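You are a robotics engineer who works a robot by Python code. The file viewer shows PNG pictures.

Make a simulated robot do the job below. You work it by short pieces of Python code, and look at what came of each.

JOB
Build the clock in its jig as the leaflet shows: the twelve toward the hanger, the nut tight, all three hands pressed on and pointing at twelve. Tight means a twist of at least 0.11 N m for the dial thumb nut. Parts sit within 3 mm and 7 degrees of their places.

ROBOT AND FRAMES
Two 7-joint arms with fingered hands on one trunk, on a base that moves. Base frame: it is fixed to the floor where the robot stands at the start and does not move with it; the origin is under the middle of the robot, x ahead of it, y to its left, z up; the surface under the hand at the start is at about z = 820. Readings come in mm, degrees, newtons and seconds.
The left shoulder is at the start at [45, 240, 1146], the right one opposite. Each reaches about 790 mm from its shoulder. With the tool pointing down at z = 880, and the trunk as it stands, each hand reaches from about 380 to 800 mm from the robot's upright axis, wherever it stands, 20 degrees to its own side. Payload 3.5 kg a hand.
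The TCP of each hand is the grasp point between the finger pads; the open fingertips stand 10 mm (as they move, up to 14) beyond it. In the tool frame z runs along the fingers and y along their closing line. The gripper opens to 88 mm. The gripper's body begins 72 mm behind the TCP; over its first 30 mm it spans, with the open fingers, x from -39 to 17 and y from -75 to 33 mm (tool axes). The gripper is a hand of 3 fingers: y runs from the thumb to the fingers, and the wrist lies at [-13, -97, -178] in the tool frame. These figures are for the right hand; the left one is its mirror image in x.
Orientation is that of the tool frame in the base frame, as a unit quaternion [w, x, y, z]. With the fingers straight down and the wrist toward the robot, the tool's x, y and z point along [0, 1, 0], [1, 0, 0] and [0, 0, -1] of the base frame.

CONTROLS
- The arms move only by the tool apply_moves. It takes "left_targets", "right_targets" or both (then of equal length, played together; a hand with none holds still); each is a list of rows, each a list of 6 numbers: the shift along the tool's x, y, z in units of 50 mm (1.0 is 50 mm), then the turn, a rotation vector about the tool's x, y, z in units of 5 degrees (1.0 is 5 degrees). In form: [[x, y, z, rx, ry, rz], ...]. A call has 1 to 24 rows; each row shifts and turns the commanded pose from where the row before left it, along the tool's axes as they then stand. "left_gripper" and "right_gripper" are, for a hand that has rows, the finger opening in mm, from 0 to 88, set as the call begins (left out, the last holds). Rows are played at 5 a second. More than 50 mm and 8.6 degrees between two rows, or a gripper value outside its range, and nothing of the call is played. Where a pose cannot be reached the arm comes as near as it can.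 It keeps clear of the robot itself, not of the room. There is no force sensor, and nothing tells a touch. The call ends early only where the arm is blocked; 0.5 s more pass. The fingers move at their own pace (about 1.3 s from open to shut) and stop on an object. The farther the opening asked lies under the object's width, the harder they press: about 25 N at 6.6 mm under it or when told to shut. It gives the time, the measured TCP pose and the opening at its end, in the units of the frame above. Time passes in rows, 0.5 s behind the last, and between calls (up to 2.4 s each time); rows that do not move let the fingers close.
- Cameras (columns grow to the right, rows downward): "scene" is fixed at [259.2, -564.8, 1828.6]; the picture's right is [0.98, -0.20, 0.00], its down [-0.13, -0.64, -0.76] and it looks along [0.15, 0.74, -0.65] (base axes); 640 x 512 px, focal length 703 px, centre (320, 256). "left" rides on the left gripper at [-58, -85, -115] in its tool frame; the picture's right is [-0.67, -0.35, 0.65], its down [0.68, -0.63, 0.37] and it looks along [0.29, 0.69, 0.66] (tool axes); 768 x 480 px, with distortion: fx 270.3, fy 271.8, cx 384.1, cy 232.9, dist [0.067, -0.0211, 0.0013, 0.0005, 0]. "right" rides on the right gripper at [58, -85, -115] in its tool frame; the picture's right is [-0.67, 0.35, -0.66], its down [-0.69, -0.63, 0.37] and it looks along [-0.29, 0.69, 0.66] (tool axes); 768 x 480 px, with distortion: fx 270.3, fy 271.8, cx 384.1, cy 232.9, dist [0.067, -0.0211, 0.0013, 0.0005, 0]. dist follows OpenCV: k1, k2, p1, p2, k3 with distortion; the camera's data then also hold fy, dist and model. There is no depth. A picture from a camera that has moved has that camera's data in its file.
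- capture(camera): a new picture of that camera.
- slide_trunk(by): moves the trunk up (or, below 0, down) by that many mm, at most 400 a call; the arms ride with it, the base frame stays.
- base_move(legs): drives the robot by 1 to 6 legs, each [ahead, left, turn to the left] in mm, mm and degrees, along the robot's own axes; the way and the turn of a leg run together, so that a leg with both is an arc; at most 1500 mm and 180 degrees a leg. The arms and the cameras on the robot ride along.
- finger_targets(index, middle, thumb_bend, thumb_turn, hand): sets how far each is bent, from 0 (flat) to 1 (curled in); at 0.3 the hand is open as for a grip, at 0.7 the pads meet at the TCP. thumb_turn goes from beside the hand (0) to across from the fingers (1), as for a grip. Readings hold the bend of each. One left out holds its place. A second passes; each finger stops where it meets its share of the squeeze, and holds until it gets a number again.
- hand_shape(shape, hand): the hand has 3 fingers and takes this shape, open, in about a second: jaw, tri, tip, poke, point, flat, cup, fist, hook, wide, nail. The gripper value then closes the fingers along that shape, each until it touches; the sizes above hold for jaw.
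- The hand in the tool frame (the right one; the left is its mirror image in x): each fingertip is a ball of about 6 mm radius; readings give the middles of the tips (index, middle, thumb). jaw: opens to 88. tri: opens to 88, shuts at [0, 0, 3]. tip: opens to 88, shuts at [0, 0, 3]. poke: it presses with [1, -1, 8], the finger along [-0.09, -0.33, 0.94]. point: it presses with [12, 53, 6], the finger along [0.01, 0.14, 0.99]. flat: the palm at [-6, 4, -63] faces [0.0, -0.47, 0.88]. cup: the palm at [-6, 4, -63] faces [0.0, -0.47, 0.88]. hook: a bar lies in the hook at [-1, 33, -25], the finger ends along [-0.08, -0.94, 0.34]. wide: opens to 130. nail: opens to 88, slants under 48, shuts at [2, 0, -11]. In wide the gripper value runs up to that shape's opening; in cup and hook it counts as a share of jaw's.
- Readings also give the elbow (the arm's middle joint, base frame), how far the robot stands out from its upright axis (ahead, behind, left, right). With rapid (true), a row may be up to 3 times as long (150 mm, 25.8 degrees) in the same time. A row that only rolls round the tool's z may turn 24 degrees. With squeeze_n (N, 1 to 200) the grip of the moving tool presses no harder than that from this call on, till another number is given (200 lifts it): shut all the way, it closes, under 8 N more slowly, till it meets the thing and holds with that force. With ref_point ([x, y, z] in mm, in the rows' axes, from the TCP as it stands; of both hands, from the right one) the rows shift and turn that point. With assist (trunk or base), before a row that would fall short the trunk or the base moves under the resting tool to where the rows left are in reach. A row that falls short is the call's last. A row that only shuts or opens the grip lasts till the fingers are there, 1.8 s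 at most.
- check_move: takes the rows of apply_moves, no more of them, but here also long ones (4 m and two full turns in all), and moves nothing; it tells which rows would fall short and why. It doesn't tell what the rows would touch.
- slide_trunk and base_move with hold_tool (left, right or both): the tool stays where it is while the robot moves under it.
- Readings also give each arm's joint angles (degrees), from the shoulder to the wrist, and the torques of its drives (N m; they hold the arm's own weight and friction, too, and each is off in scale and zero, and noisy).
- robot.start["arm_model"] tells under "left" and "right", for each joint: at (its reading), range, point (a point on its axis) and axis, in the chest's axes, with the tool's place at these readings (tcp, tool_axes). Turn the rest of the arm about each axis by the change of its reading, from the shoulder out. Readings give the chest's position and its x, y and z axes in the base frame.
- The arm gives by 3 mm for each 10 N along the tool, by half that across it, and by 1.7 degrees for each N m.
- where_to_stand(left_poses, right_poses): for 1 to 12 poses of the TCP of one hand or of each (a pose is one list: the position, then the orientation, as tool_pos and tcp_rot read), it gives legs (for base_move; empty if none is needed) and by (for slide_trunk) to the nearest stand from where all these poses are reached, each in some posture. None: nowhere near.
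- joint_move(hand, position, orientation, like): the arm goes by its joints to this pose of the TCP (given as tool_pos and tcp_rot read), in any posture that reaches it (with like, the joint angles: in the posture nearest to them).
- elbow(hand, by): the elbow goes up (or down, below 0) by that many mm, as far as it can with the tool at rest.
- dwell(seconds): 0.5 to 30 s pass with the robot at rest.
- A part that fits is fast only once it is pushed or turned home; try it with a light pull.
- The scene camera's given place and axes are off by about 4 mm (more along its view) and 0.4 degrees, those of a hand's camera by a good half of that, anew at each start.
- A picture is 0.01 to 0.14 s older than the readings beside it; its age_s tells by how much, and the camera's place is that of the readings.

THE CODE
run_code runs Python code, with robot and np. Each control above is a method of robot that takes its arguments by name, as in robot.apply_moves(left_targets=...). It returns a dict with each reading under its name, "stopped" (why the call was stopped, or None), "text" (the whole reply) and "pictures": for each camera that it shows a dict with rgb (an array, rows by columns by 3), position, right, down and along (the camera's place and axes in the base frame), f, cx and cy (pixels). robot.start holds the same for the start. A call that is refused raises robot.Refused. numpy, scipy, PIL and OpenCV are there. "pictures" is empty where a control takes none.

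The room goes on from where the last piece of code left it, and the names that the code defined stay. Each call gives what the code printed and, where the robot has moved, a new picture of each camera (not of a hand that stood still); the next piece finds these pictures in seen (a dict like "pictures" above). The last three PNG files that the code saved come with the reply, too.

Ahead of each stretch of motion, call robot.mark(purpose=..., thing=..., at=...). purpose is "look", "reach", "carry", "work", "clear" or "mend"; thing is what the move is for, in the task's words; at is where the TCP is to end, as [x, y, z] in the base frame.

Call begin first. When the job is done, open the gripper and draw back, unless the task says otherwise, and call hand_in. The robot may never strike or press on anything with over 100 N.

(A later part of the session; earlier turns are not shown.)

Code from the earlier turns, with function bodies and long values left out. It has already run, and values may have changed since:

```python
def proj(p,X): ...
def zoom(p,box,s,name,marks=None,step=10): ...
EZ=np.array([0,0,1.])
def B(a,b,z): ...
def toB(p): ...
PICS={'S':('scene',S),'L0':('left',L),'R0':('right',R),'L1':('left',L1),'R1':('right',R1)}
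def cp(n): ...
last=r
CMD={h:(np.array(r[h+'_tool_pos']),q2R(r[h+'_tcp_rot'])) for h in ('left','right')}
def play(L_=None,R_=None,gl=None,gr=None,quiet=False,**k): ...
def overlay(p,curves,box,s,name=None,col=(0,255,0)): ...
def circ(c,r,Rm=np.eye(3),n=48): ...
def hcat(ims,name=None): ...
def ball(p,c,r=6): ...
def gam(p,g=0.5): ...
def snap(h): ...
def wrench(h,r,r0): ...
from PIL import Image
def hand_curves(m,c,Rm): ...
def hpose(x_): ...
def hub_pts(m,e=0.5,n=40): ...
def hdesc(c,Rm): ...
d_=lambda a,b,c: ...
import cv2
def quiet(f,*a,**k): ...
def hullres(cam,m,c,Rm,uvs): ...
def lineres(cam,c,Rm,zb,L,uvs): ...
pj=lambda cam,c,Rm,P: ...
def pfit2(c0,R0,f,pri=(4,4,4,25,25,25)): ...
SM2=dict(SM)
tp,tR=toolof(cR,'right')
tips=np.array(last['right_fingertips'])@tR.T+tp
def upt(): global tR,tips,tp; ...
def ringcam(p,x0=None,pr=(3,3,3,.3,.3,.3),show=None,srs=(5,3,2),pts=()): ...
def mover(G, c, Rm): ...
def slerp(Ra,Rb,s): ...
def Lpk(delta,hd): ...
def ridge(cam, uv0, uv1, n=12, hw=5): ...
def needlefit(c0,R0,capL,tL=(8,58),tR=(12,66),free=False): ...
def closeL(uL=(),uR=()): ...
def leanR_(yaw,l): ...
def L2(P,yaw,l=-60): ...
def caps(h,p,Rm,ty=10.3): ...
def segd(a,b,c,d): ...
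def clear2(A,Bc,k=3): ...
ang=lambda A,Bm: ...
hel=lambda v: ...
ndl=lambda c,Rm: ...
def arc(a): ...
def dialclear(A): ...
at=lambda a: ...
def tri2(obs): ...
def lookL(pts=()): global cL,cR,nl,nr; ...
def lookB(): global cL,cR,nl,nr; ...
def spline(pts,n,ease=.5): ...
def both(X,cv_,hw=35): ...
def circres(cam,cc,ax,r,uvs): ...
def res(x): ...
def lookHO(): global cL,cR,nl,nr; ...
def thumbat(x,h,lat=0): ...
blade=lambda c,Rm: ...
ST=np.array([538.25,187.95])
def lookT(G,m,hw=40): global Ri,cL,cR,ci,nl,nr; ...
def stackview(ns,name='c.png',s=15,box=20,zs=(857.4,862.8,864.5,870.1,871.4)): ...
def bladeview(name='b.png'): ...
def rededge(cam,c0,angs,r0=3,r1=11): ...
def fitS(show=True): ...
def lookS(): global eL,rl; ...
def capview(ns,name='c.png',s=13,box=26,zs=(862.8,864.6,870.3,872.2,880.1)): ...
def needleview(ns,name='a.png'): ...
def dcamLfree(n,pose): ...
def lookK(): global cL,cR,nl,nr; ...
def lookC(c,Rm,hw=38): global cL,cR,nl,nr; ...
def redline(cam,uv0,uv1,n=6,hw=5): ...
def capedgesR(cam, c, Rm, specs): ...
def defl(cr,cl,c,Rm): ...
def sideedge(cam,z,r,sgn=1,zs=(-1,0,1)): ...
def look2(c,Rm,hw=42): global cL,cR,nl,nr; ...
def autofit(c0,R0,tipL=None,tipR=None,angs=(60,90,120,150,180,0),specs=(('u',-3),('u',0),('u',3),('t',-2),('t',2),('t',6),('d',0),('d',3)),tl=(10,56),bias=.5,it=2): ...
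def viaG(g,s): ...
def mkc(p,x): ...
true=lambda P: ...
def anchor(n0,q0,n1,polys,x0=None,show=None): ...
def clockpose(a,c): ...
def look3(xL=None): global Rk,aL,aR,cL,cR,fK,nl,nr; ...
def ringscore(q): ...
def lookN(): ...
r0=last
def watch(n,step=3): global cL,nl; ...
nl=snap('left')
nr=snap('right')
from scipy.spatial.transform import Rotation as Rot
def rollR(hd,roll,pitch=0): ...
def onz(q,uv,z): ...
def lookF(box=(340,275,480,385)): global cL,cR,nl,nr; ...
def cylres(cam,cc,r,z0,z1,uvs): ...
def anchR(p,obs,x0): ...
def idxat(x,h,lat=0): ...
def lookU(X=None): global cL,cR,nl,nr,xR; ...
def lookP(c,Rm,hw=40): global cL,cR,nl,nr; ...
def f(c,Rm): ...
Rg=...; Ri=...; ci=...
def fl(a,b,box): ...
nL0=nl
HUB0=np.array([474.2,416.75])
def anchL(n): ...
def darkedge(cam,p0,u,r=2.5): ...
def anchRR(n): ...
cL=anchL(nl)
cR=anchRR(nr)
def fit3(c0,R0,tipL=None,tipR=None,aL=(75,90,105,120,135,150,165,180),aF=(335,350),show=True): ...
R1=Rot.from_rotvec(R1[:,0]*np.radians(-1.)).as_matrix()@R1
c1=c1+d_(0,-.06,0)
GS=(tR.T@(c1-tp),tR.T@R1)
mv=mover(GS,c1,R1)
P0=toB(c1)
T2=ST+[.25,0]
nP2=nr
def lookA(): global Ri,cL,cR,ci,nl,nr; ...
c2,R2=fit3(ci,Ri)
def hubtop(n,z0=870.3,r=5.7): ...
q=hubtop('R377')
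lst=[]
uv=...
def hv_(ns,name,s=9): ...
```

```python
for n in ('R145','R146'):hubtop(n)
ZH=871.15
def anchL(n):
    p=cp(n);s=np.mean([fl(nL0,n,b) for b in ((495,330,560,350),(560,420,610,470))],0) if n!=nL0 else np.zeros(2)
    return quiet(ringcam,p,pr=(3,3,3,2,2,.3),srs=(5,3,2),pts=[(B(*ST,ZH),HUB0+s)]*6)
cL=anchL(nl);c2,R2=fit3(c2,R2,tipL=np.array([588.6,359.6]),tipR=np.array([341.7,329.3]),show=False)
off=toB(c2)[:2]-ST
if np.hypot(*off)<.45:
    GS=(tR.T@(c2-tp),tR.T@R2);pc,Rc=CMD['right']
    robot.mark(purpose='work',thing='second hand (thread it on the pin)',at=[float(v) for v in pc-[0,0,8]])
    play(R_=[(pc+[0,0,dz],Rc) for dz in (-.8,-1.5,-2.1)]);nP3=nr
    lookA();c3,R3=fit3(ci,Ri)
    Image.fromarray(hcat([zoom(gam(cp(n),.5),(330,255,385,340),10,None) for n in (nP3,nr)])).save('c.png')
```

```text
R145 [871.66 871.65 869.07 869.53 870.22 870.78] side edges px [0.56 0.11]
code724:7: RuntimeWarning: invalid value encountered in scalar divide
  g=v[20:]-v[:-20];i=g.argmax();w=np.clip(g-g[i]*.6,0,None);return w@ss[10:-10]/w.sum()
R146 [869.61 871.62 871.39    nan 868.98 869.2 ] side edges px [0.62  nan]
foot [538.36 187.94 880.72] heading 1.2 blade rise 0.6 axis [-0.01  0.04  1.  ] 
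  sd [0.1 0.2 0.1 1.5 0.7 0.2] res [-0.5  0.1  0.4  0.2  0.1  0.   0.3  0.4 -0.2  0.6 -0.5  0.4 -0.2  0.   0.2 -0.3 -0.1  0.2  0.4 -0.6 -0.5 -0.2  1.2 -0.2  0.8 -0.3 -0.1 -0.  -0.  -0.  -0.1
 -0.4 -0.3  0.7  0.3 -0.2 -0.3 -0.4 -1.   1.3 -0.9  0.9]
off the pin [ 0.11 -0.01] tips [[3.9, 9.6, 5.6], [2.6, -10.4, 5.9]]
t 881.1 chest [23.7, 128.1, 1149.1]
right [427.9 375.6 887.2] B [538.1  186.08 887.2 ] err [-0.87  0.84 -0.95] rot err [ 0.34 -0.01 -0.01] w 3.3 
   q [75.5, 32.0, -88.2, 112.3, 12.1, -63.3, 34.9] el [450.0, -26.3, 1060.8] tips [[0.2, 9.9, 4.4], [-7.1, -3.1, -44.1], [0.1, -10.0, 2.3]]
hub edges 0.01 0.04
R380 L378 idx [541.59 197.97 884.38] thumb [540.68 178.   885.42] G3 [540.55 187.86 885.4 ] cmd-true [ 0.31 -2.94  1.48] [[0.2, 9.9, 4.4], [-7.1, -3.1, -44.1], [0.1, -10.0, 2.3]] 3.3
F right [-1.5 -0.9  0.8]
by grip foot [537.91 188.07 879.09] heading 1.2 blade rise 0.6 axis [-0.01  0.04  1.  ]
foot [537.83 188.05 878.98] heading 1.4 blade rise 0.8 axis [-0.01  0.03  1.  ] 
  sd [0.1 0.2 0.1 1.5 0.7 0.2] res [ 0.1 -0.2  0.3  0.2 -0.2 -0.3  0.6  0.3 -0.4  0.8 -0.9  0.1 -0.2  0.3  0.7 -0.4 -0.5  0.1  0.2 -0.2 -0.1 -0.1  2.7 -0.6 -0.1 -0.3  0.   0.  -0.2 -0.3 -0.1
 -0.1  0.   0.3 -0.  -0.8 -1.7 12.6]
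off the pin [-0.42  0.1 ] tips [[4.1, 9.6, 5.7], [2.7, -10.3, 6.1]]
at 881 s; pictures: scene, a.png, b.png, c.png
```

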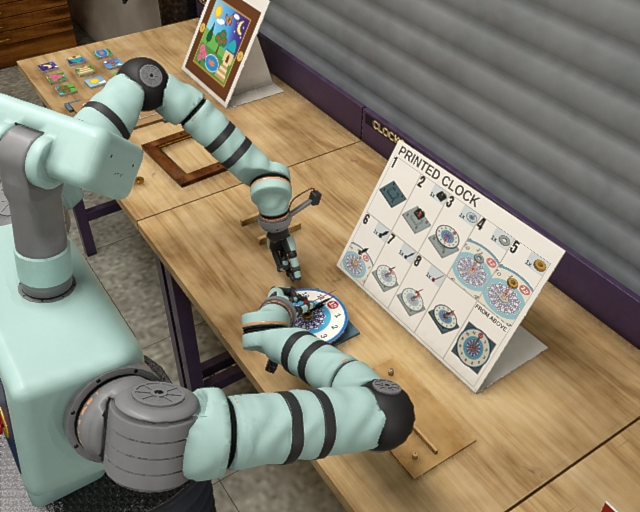

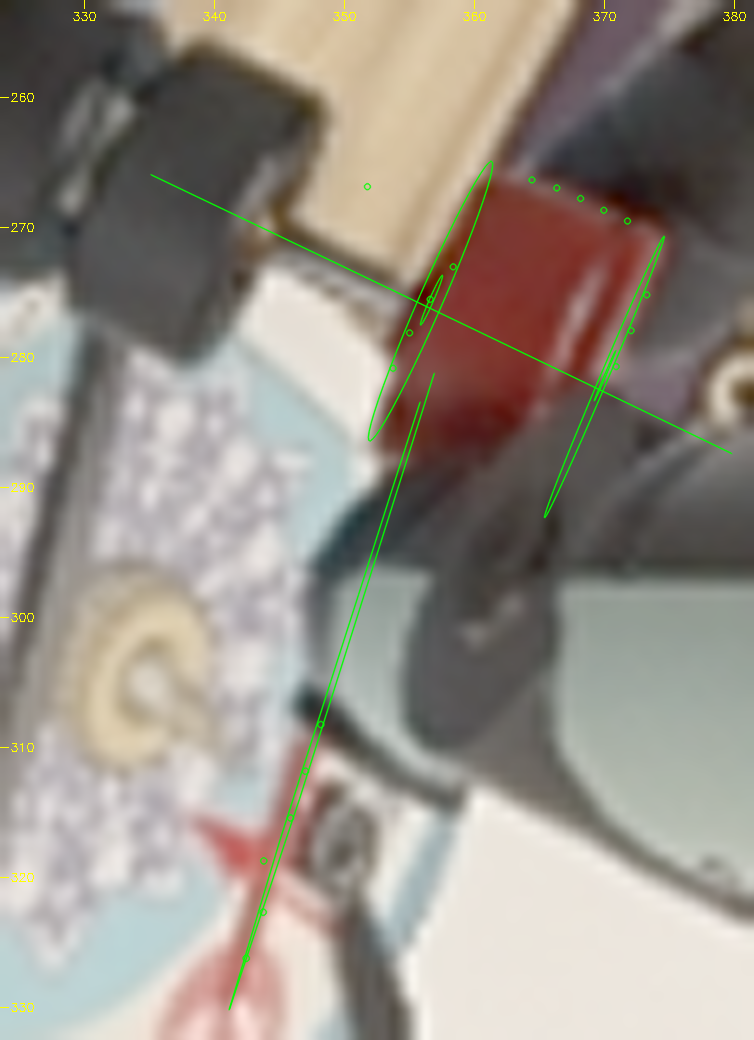

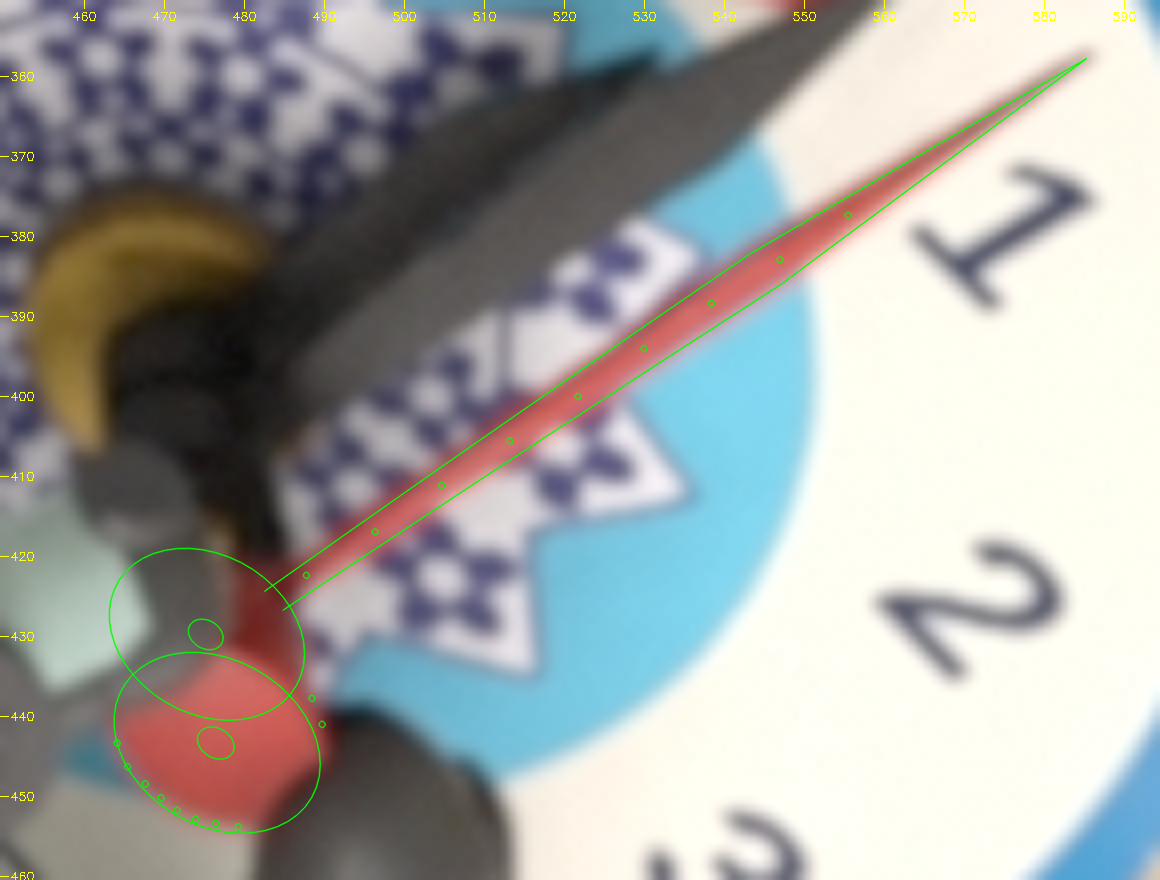

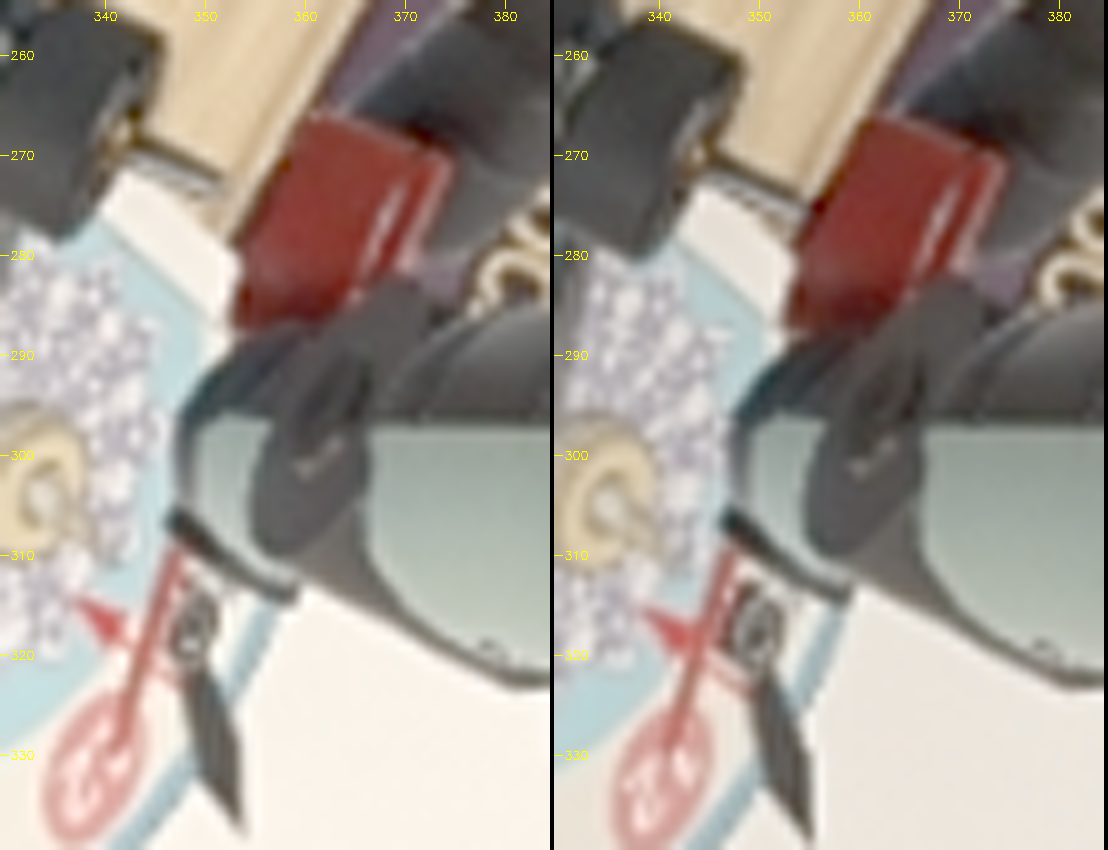

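```python
pc,Rc=CMD['right'];nP4=nr;GS=(tR.T@(c3-tp),tR.T@R3)
play(R_=[(pc+d_(*v),Rc) for v in ((.35,-.1,-.3),(.45,-.1,-1.0),(.5,-.1,-1.7),(.52,-.1,-2.3))])
lookA();c4,R4=fit3(ci,Ri)
Image.fromarray(hcat([zoom(gam(cp(n),.5),(330,255,385,340),10,None) for n in (nP4,nr)])).save('c.png')
```

```text
t 882.4 chest [24.0, 127.0, 1147.8]
right [427.1 375.3 884.3] B [537.24 186.1  884.3 ] err [-2.19  0.44 -1.55] rot err [ 0.34 -0.01 -0.01] w 0.1 
   q [76.2, 32.0, -89.3, 112.2, 11.4, -63.2, 36.4] el [450.4, -26.5, 1058.3] tips [[0.4, 5.8, 4.7], [-7.2, -3.4, -39.5], [-0.2, -5.1, 3.5]]
hub edges -0.13 0.33
R381 L379 idx [541.77 193.24 880.75] thumb [541.49 182.31 881.82] G3 [540.39 187.22 882.1 ] cmd-true [ 1.   -2.4   2.48] [[0.4, 5.8, 4.7], [-7.2, -3.4, -39.5], [-0.2, -5.1, 3.5]] 0.1
F right [-1.1 -1.   0.7]
by grip foot [537.67 187.41 875.68] heading 1.4 blade rise 0.8 axis [-0.01  0.03  1.  ]
code622:6: RuntimeWarning: invalid value encountered in scalar divide
  w=np.clip(v-v.max()*.5,0,None);o.append(p_+nn*(w@ss/w.sum()))
Traceback (most recent call last):
  File "code729", line 3, in <module>
    lookA();c4,R4=fit3(ci,Ri)
                  ~~~~^^^^^^^
  File "code724", line 24, in fit3
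    c,Rm=pfit2(c,Rm,f) if k else quiet(pfit2,c,Rm,f)
                                 ~~~~~^^^^^^^^^^^^^^
  File "code355", line 3, in quiet
    with contextlib.redirect_stdout(io.StringIO()): return f(*a,**k)
                                                           ~^^^^^^^^
  File "code415", line 4, in pfit2
    s=least_squares(lambda x:np.r_[f(*g(x)),x/np.array(pri)],np.zeros(6),loss='soft_l1',jac='3-point')
ValueError: Residuals are not finite in the initial point.
at 882 s; pictures: scene, right
```

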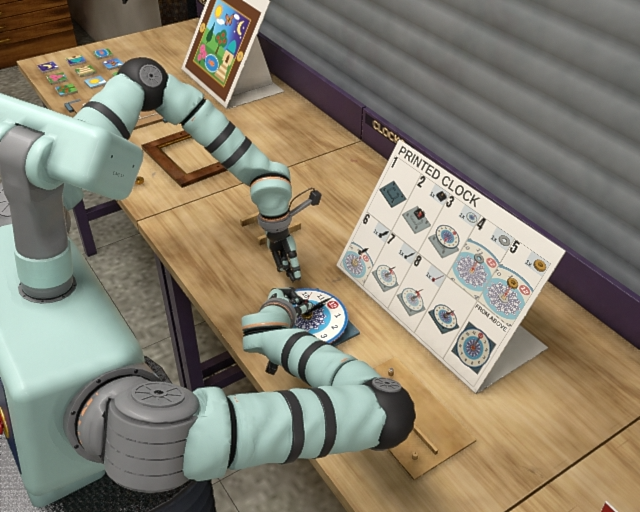

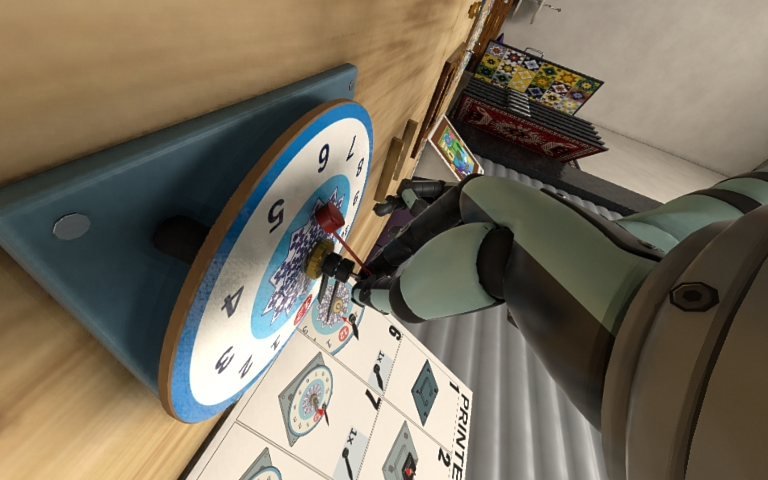

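```python
Image.fromarray(zoom(gam(cR,.5),(295,190,400,325),9,None)).save('a.png')
Image.fromarray(zoom(gam(cL,.55),(400,360,530,480),9,None)).save('b.png')
Image.fromarray(cv2.resize(gam(cL,.7)['rgb'],None,fx=1.5,fy=1.5)).save('c.png')
print(last['text'][:1500])
```

```text
t: 882.4
left_tool_pos: [420.6, 464.3, 875.2]
left_tcp_rot: [0.073, -0.174, 0.907, -0.376]
left_gripper_width: 14.6
left_shape: tip
left_bend: [0.62, 0.93, 0.63, 1.0]
left_fingertips: [[1.1, 13.9, 4.2], [6.9, -2.5, -39.9], [-0.6, -13.9, 2.2]]
left_joint angles: [114.0, 53.3, -129.7, 97.3, -69.8, 46.5, -60.9]
left_joint torques: [13.11, 2.29, 4.09, -1.62, 0.01, -0.06, 0.0]
left_elbow: [179.1, 574.8, 1265.2]
right_tool_pos: [427.1, 375.3, 884.3]
right_tcp_rot: [0.495, -0.183, 0.842, 0.11]
right_gripper_width: 0.1
right_shape: tip
right_bend: [0.67, 0.93, 0.7, 1.0]
right_fingertips: [[0.4, 5.8, 4.7], [-7.2, -3.4, -39.5], [-0.2, -5.1, 3.5]]
right_joint angles: [76.2, 32.0, -89.3, 112.2, 11.4, -63.2, 36.4]
right_joint torques: [11.41, 1.78, 7.59, 1.17, -0.26, -0.23, 0.06]
right_elbow: [450.4, -26.5, 1058.3]
right joints allow a turn about the tool's z of: [110.0, -80.0]
trunk travel left (down, up): [-225.0, 229.0]
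robot x, y, heading: [11.0, 123.9, 22.3]
stands out: [587.0, 262.0, 435.0, 364.0]
chest position: [24.0, 127.0, 1147.8]
chest axes: [[0.915, 0.3772, -0.1432], [-0.3812, 0.9245, -0.0006], [0.1322, 0.0551, 0.9897]]
at 882 s; pictures: a.png, b.png, c.png
```

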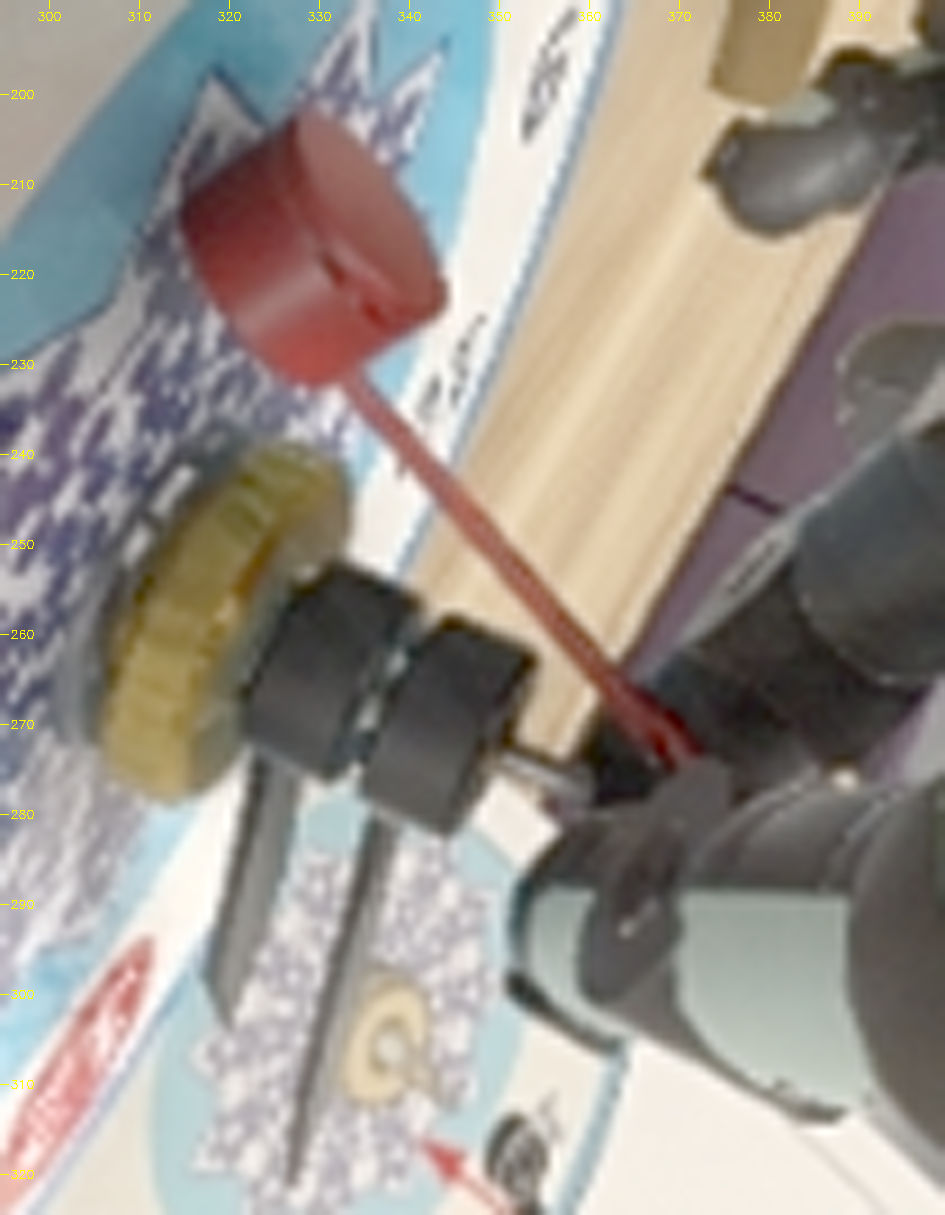

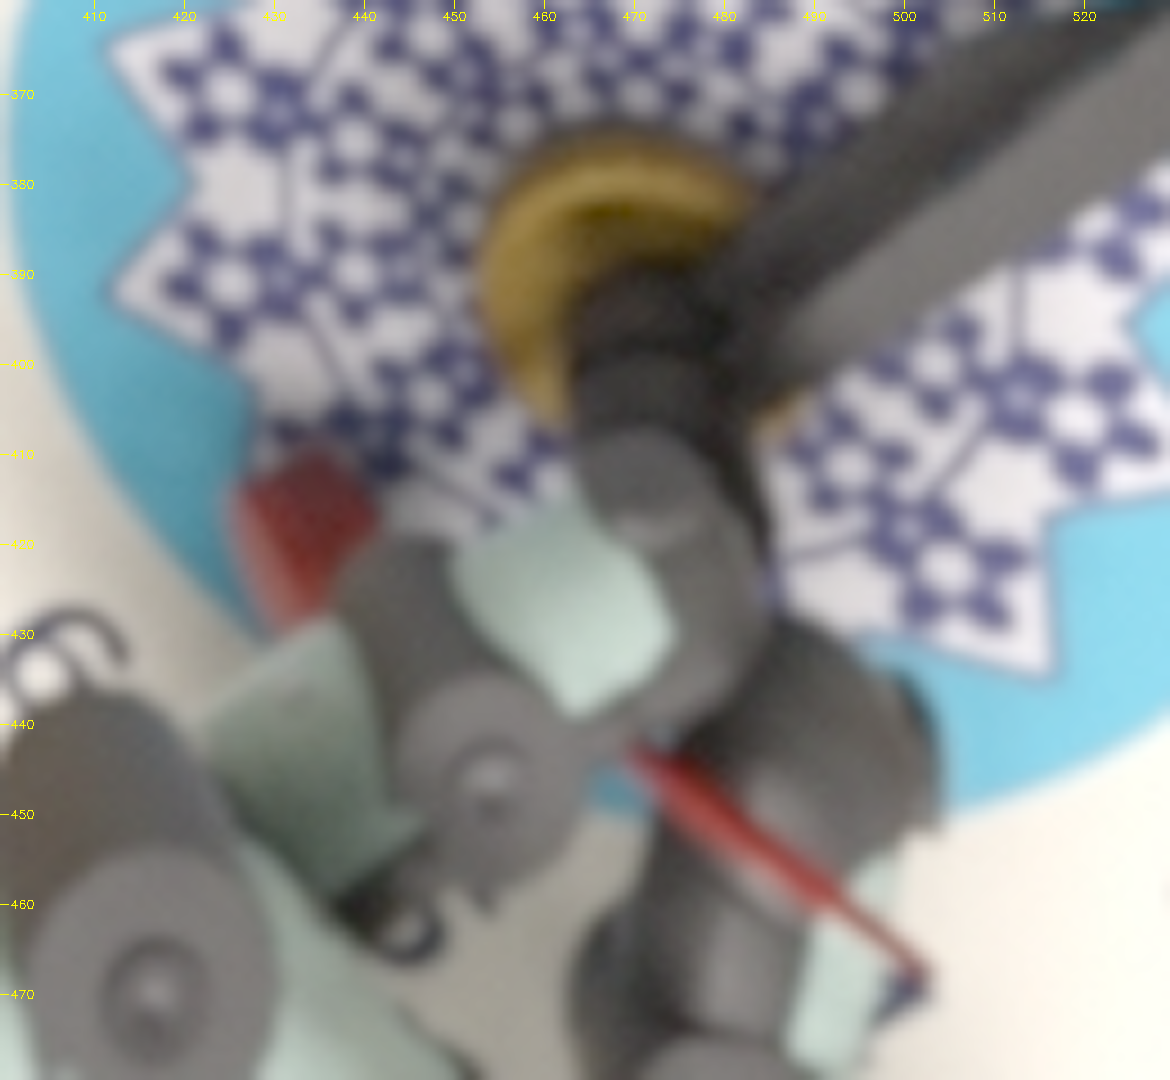

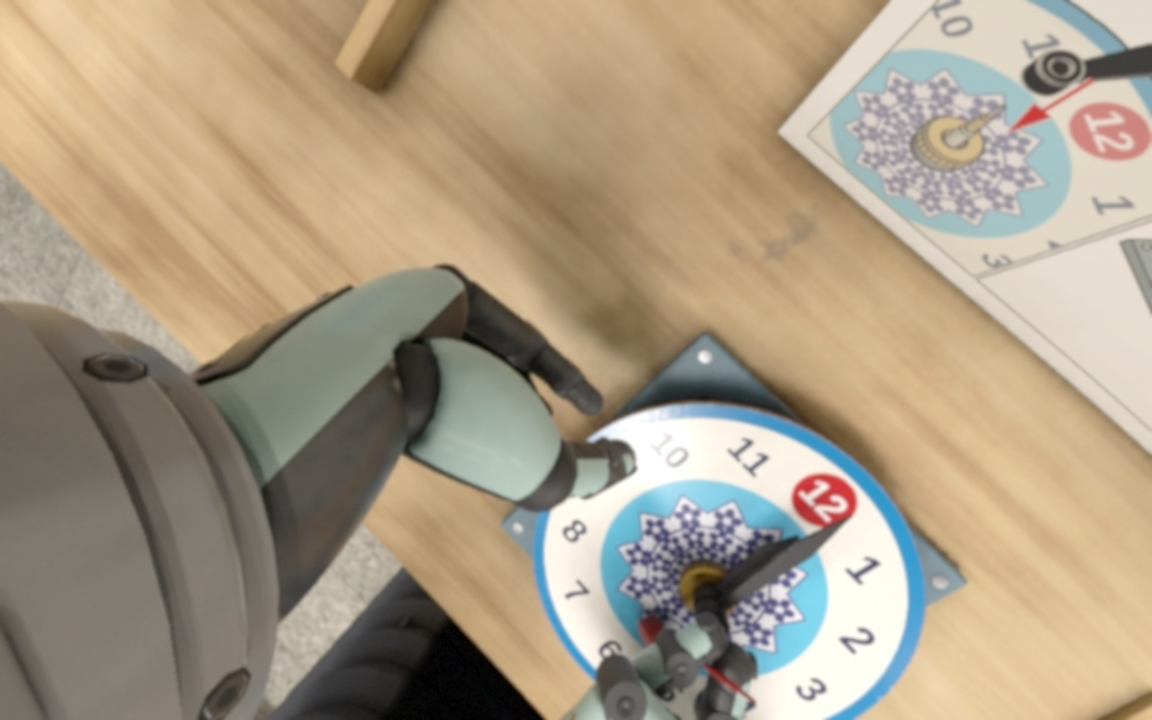

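```python
def lowest(c,Rm):return (hub_pts(SM2,n=72)@Rm.T+c)[:,2].min()
def f(c,Rm):
    return np.r_[hullres(cR,SM2,c,Rm,[(328.8,202),(321,208),(314.7,214),(319,224),(327.5,232.2),(338,227.5),(344,222.5),(339,210)])/.6,circres(cR,c+Rm[:,2]*7.9,Rm[:,2],6.0,[(328,209),(333,218),(340,223.5)])/.9,
      lineres(cR,c,Rm,.94,62,np.array([(336,235),(350,251),(365,268)]))/.5,hullres(cL,SM2,c,Rm,[(425.5,414),(434,409),(430.5,429.5),(426.5,422)])/1.,
      lineres(cL,c,Rm,.94,62,np.array([(472,444),(485,455),(497,464.3)]))/.6,(pj(cL,c,Rm,[68,0,.94])-[502.5,468.5])/2.,(lowest(c,Rm)-847.5)/.5]
c0,R0_=hpose([510,188,852,-5,-48,0]);print(hdesc(c0,R0_));cF,RF=pfit2(c0,R0_,f,pri=(10,10,5,30,30,30))
print('needle tip',toB(cF+RF@[68.5,0,.94]),'lowest',lowest(cF,RF),'tips in hub frame',((tips[[0,2]]-cF)@RF).round(1))
Image.fromarray(overlay(gam(cR,.5),hand_curves(SM2,cF,RF)+[ball(cR,tips[k],5.3) for k in (0,2)],(295,190,400,325),8)).save('a.png')
Image.fromarray(overlay(gam(cL,.55),hand_curves(SM2,cF,RF)+[ball(cL,tips[k],5.3) for k in (0,2)],(400,360,530,480),8)).save('b.png')
```

```text
foot [510. 188. 852.] heading -5.0 blade rise 48.0 axis [-0.74  0.06  0.67]
foot [509.   185.86 852.43] heading 3.5 blade rise 51.3 axis [-0.72  0.4   0.56] 
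  sd [0.3 0.5 0.2 1.5 0.7 1.6] res [ 0.5 -1.5 -0.3 -1.2 -0.2 -0.7  0.4  0.1  0.6  0.8 -0.1  1.   0.6  0.   0.2 -0.3  0.1  0.5 -0.9  0.3  0.3  0.7  0.4  0.1]
needle tip [551.05 188.82 906.43] lowest 847.5696158591525 tips in hub frame [[42.8  8.5 -4.9]
 [43.1 -1.9 -8.5]]
at 882 s; pictures: a.png, b.png
```

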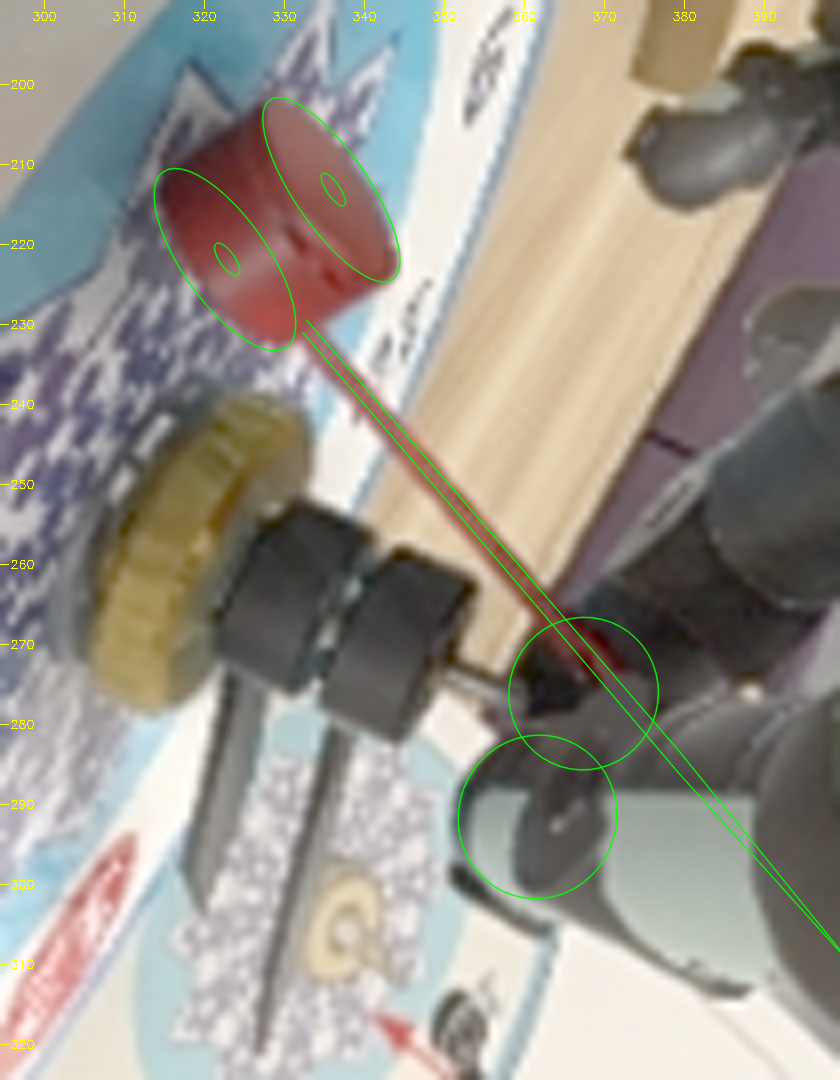

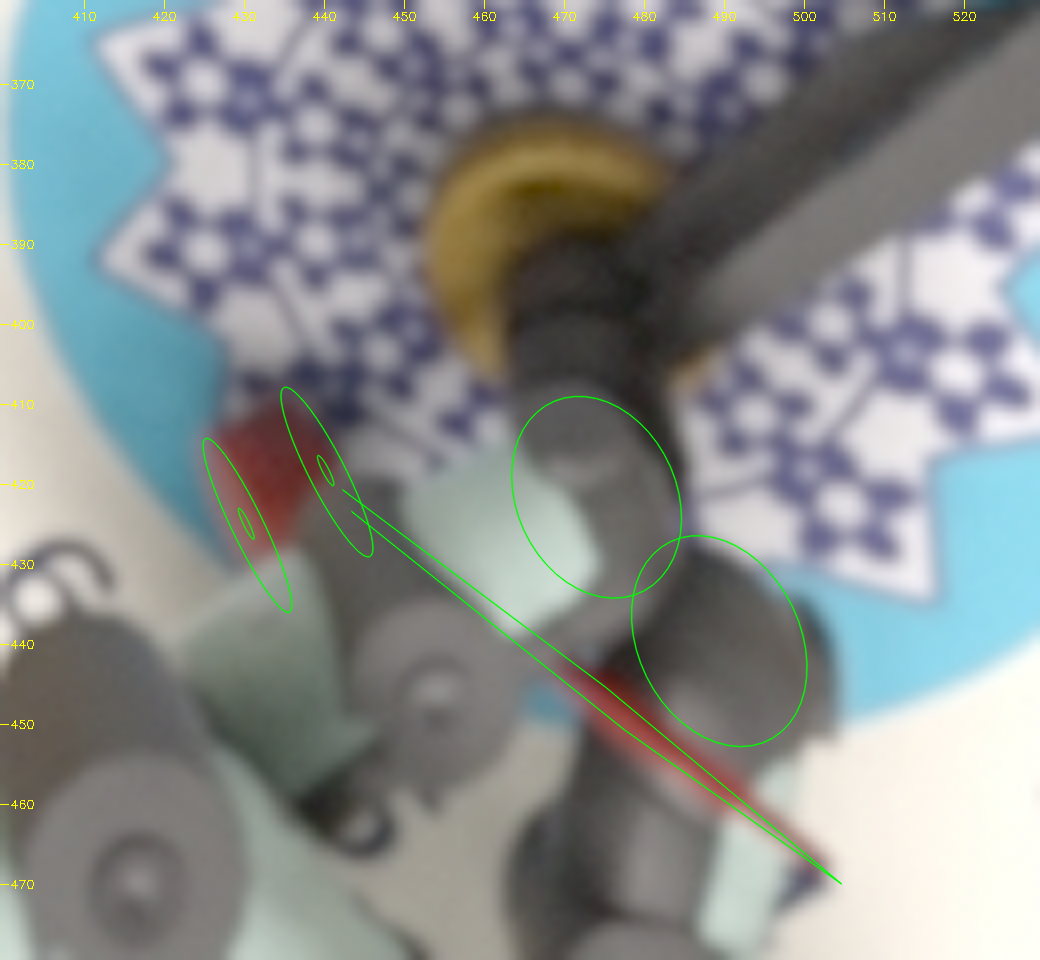

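```python
nl=snap('left');nr=snap('right');cL=anchL(nl);cR=anchRR(nr);upt()
Image.fromarray(overlay(gam(cR,.5),hand_curves(SM2,cF,RF)[:1],(295,170,400,325),7)).save('a.png')
Image.fromarray(zoom(gam(cL,.55),(380,340,560,480),6,None)).save('b.png')
Image.fromarray(zoom(gam(cR,.38),(340,245,400,305),16,None)).save('c.png')
```

```text
hub edges -0.14 0.33
R382 L380 idx [541.77 193.24 880.75] thumb [541.49 182.31 881.82] G3 [540.39 187.22 882.1 ] cmd-true [ 1.   -2.4   2.48] [[0.4, 5.8, 4.7], [-7.2, -3.4, -39.5], [-0.2, -5.1, 3.5]] 0.1
at 882 s; pictures: a.png, b.png, c.png
```

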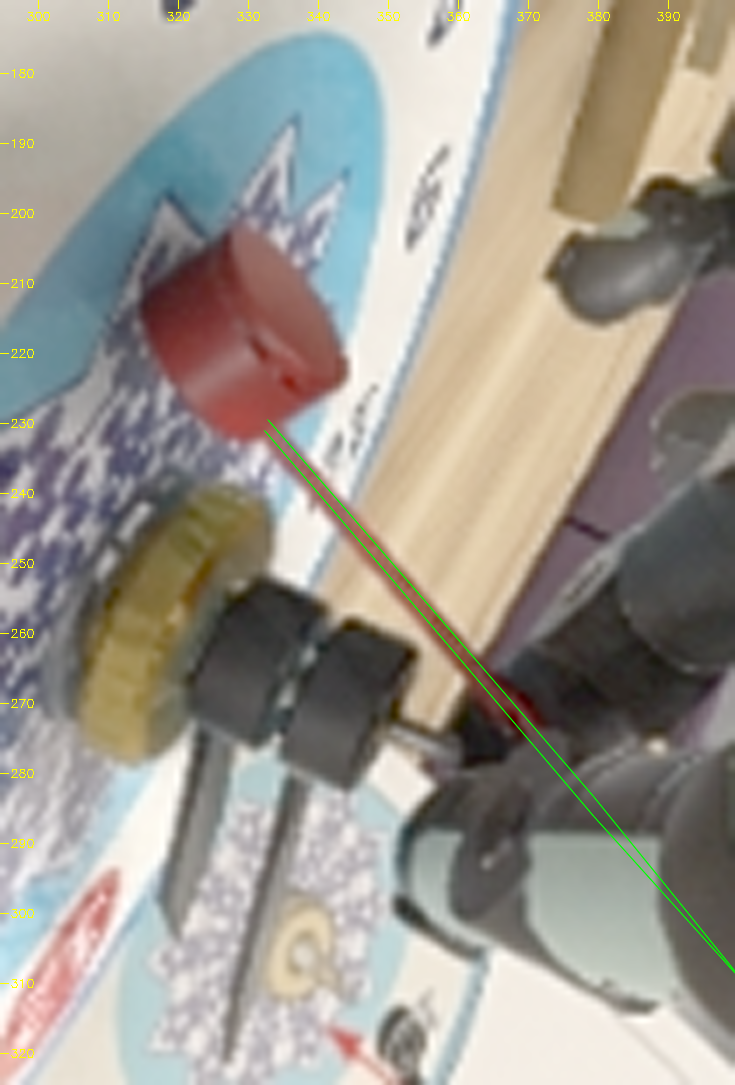

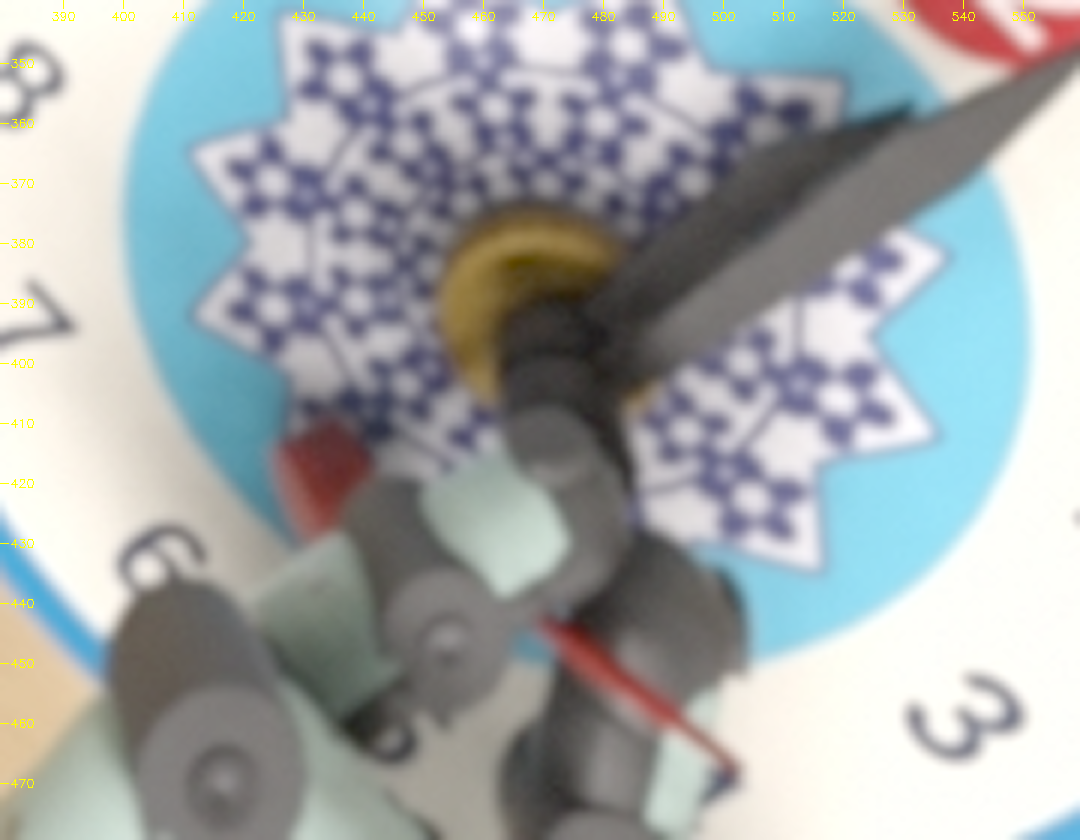

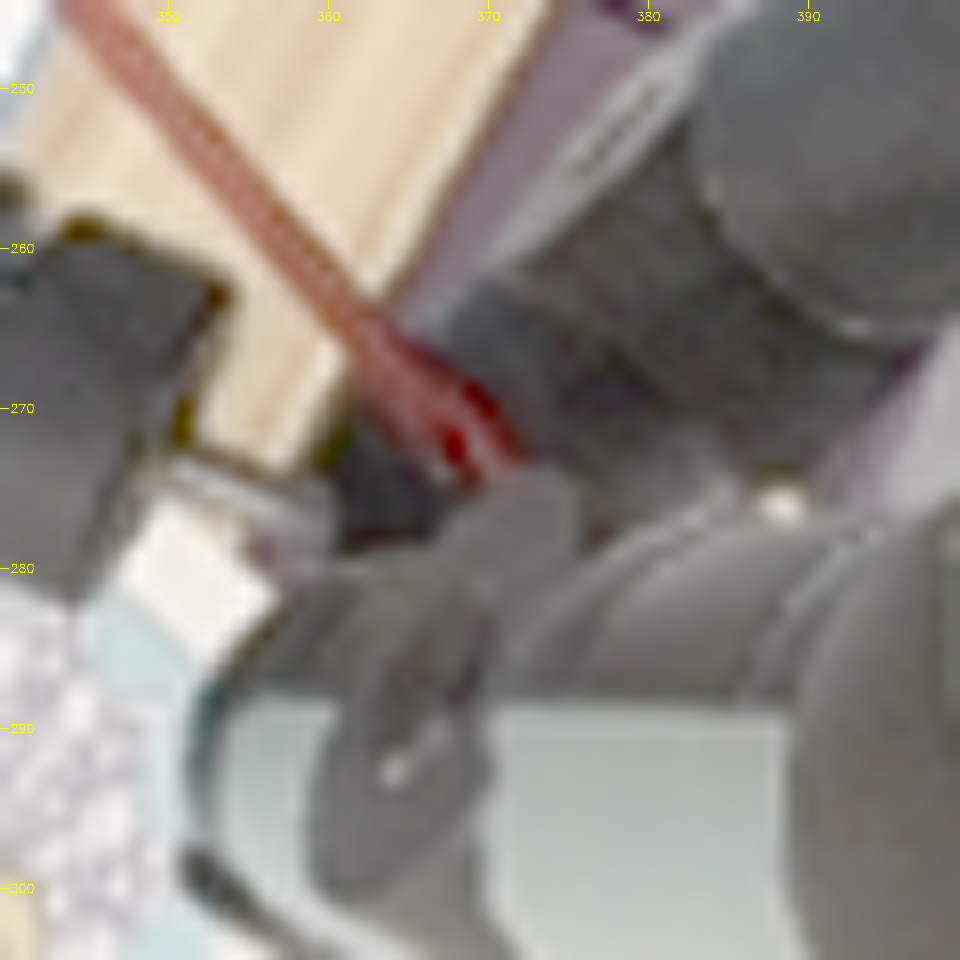

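```python
pc,Rc=CMD['right']
robot.mark(purpose='mend',thing='second hand (slipped from the pinch: lay it down upright on the dial)',at=[float(v) for v in pc+d_(8,40,-25)])
play(R_=[(pc+d_(*v),Rc) for v in ((.7,0,2.2),(1.6,.6,4.4),(2.6,4,5),(3.4,10,4.6),(4,17,3),(4.5,23,0))],squeeze_n=2)
def lookW():
    global nr,nl,cL,cR
    nl=snap('left');nr=snap('right');cL=quiet(ringcam,cp(nl),pr=(3,3,3,2,2,.3),srs=(8,5,3,2));cR=quiet(ringcam,cp(nr),pr=(3,3,3,.4,.4,.4),srs=(8,5,3,2));upt()
lookW()
Image.fromarray(zoom(gam(cR,.5),(290,170,420,335),7,None)).save('a.png')
Image.fromarray(zoom(gam(cL,.55),(370,320,560,480),6,None)).save('b.png')
```

```text
t 884.0 chest [24.0, 127.3, 1147.8]
right [423.7 398.6 884.7] B [542.9  208.96 884.7 ] err [-1.07  0.74 -1.15] rot err [ 0.34 -0.01 -0.01] w 0.1 
   q [77.1, 27.9, -88.5, 108.0, 13.0, -63.0, 35.5] el [446.8, -4.3, 1060.2] tips [[1.1, 3.6, 3.6], [-6.5, -2.3, -42.4], [-0.7, -3.8, 4.3]]
R383 L381 idx [546.69 214.5  881.56] thumb [548.5  207.17 882.77] G3 [546.52 210.73 882.99] cmd-true [-0.64 -2.92  1.59] [[1.1, 3.6, 3.6], [-6.5, -2.3, -42.4], [-0.7, -3.8, 4.3]] 0.1
at 884 s; pictures: scene, right, a.png, b.png
```

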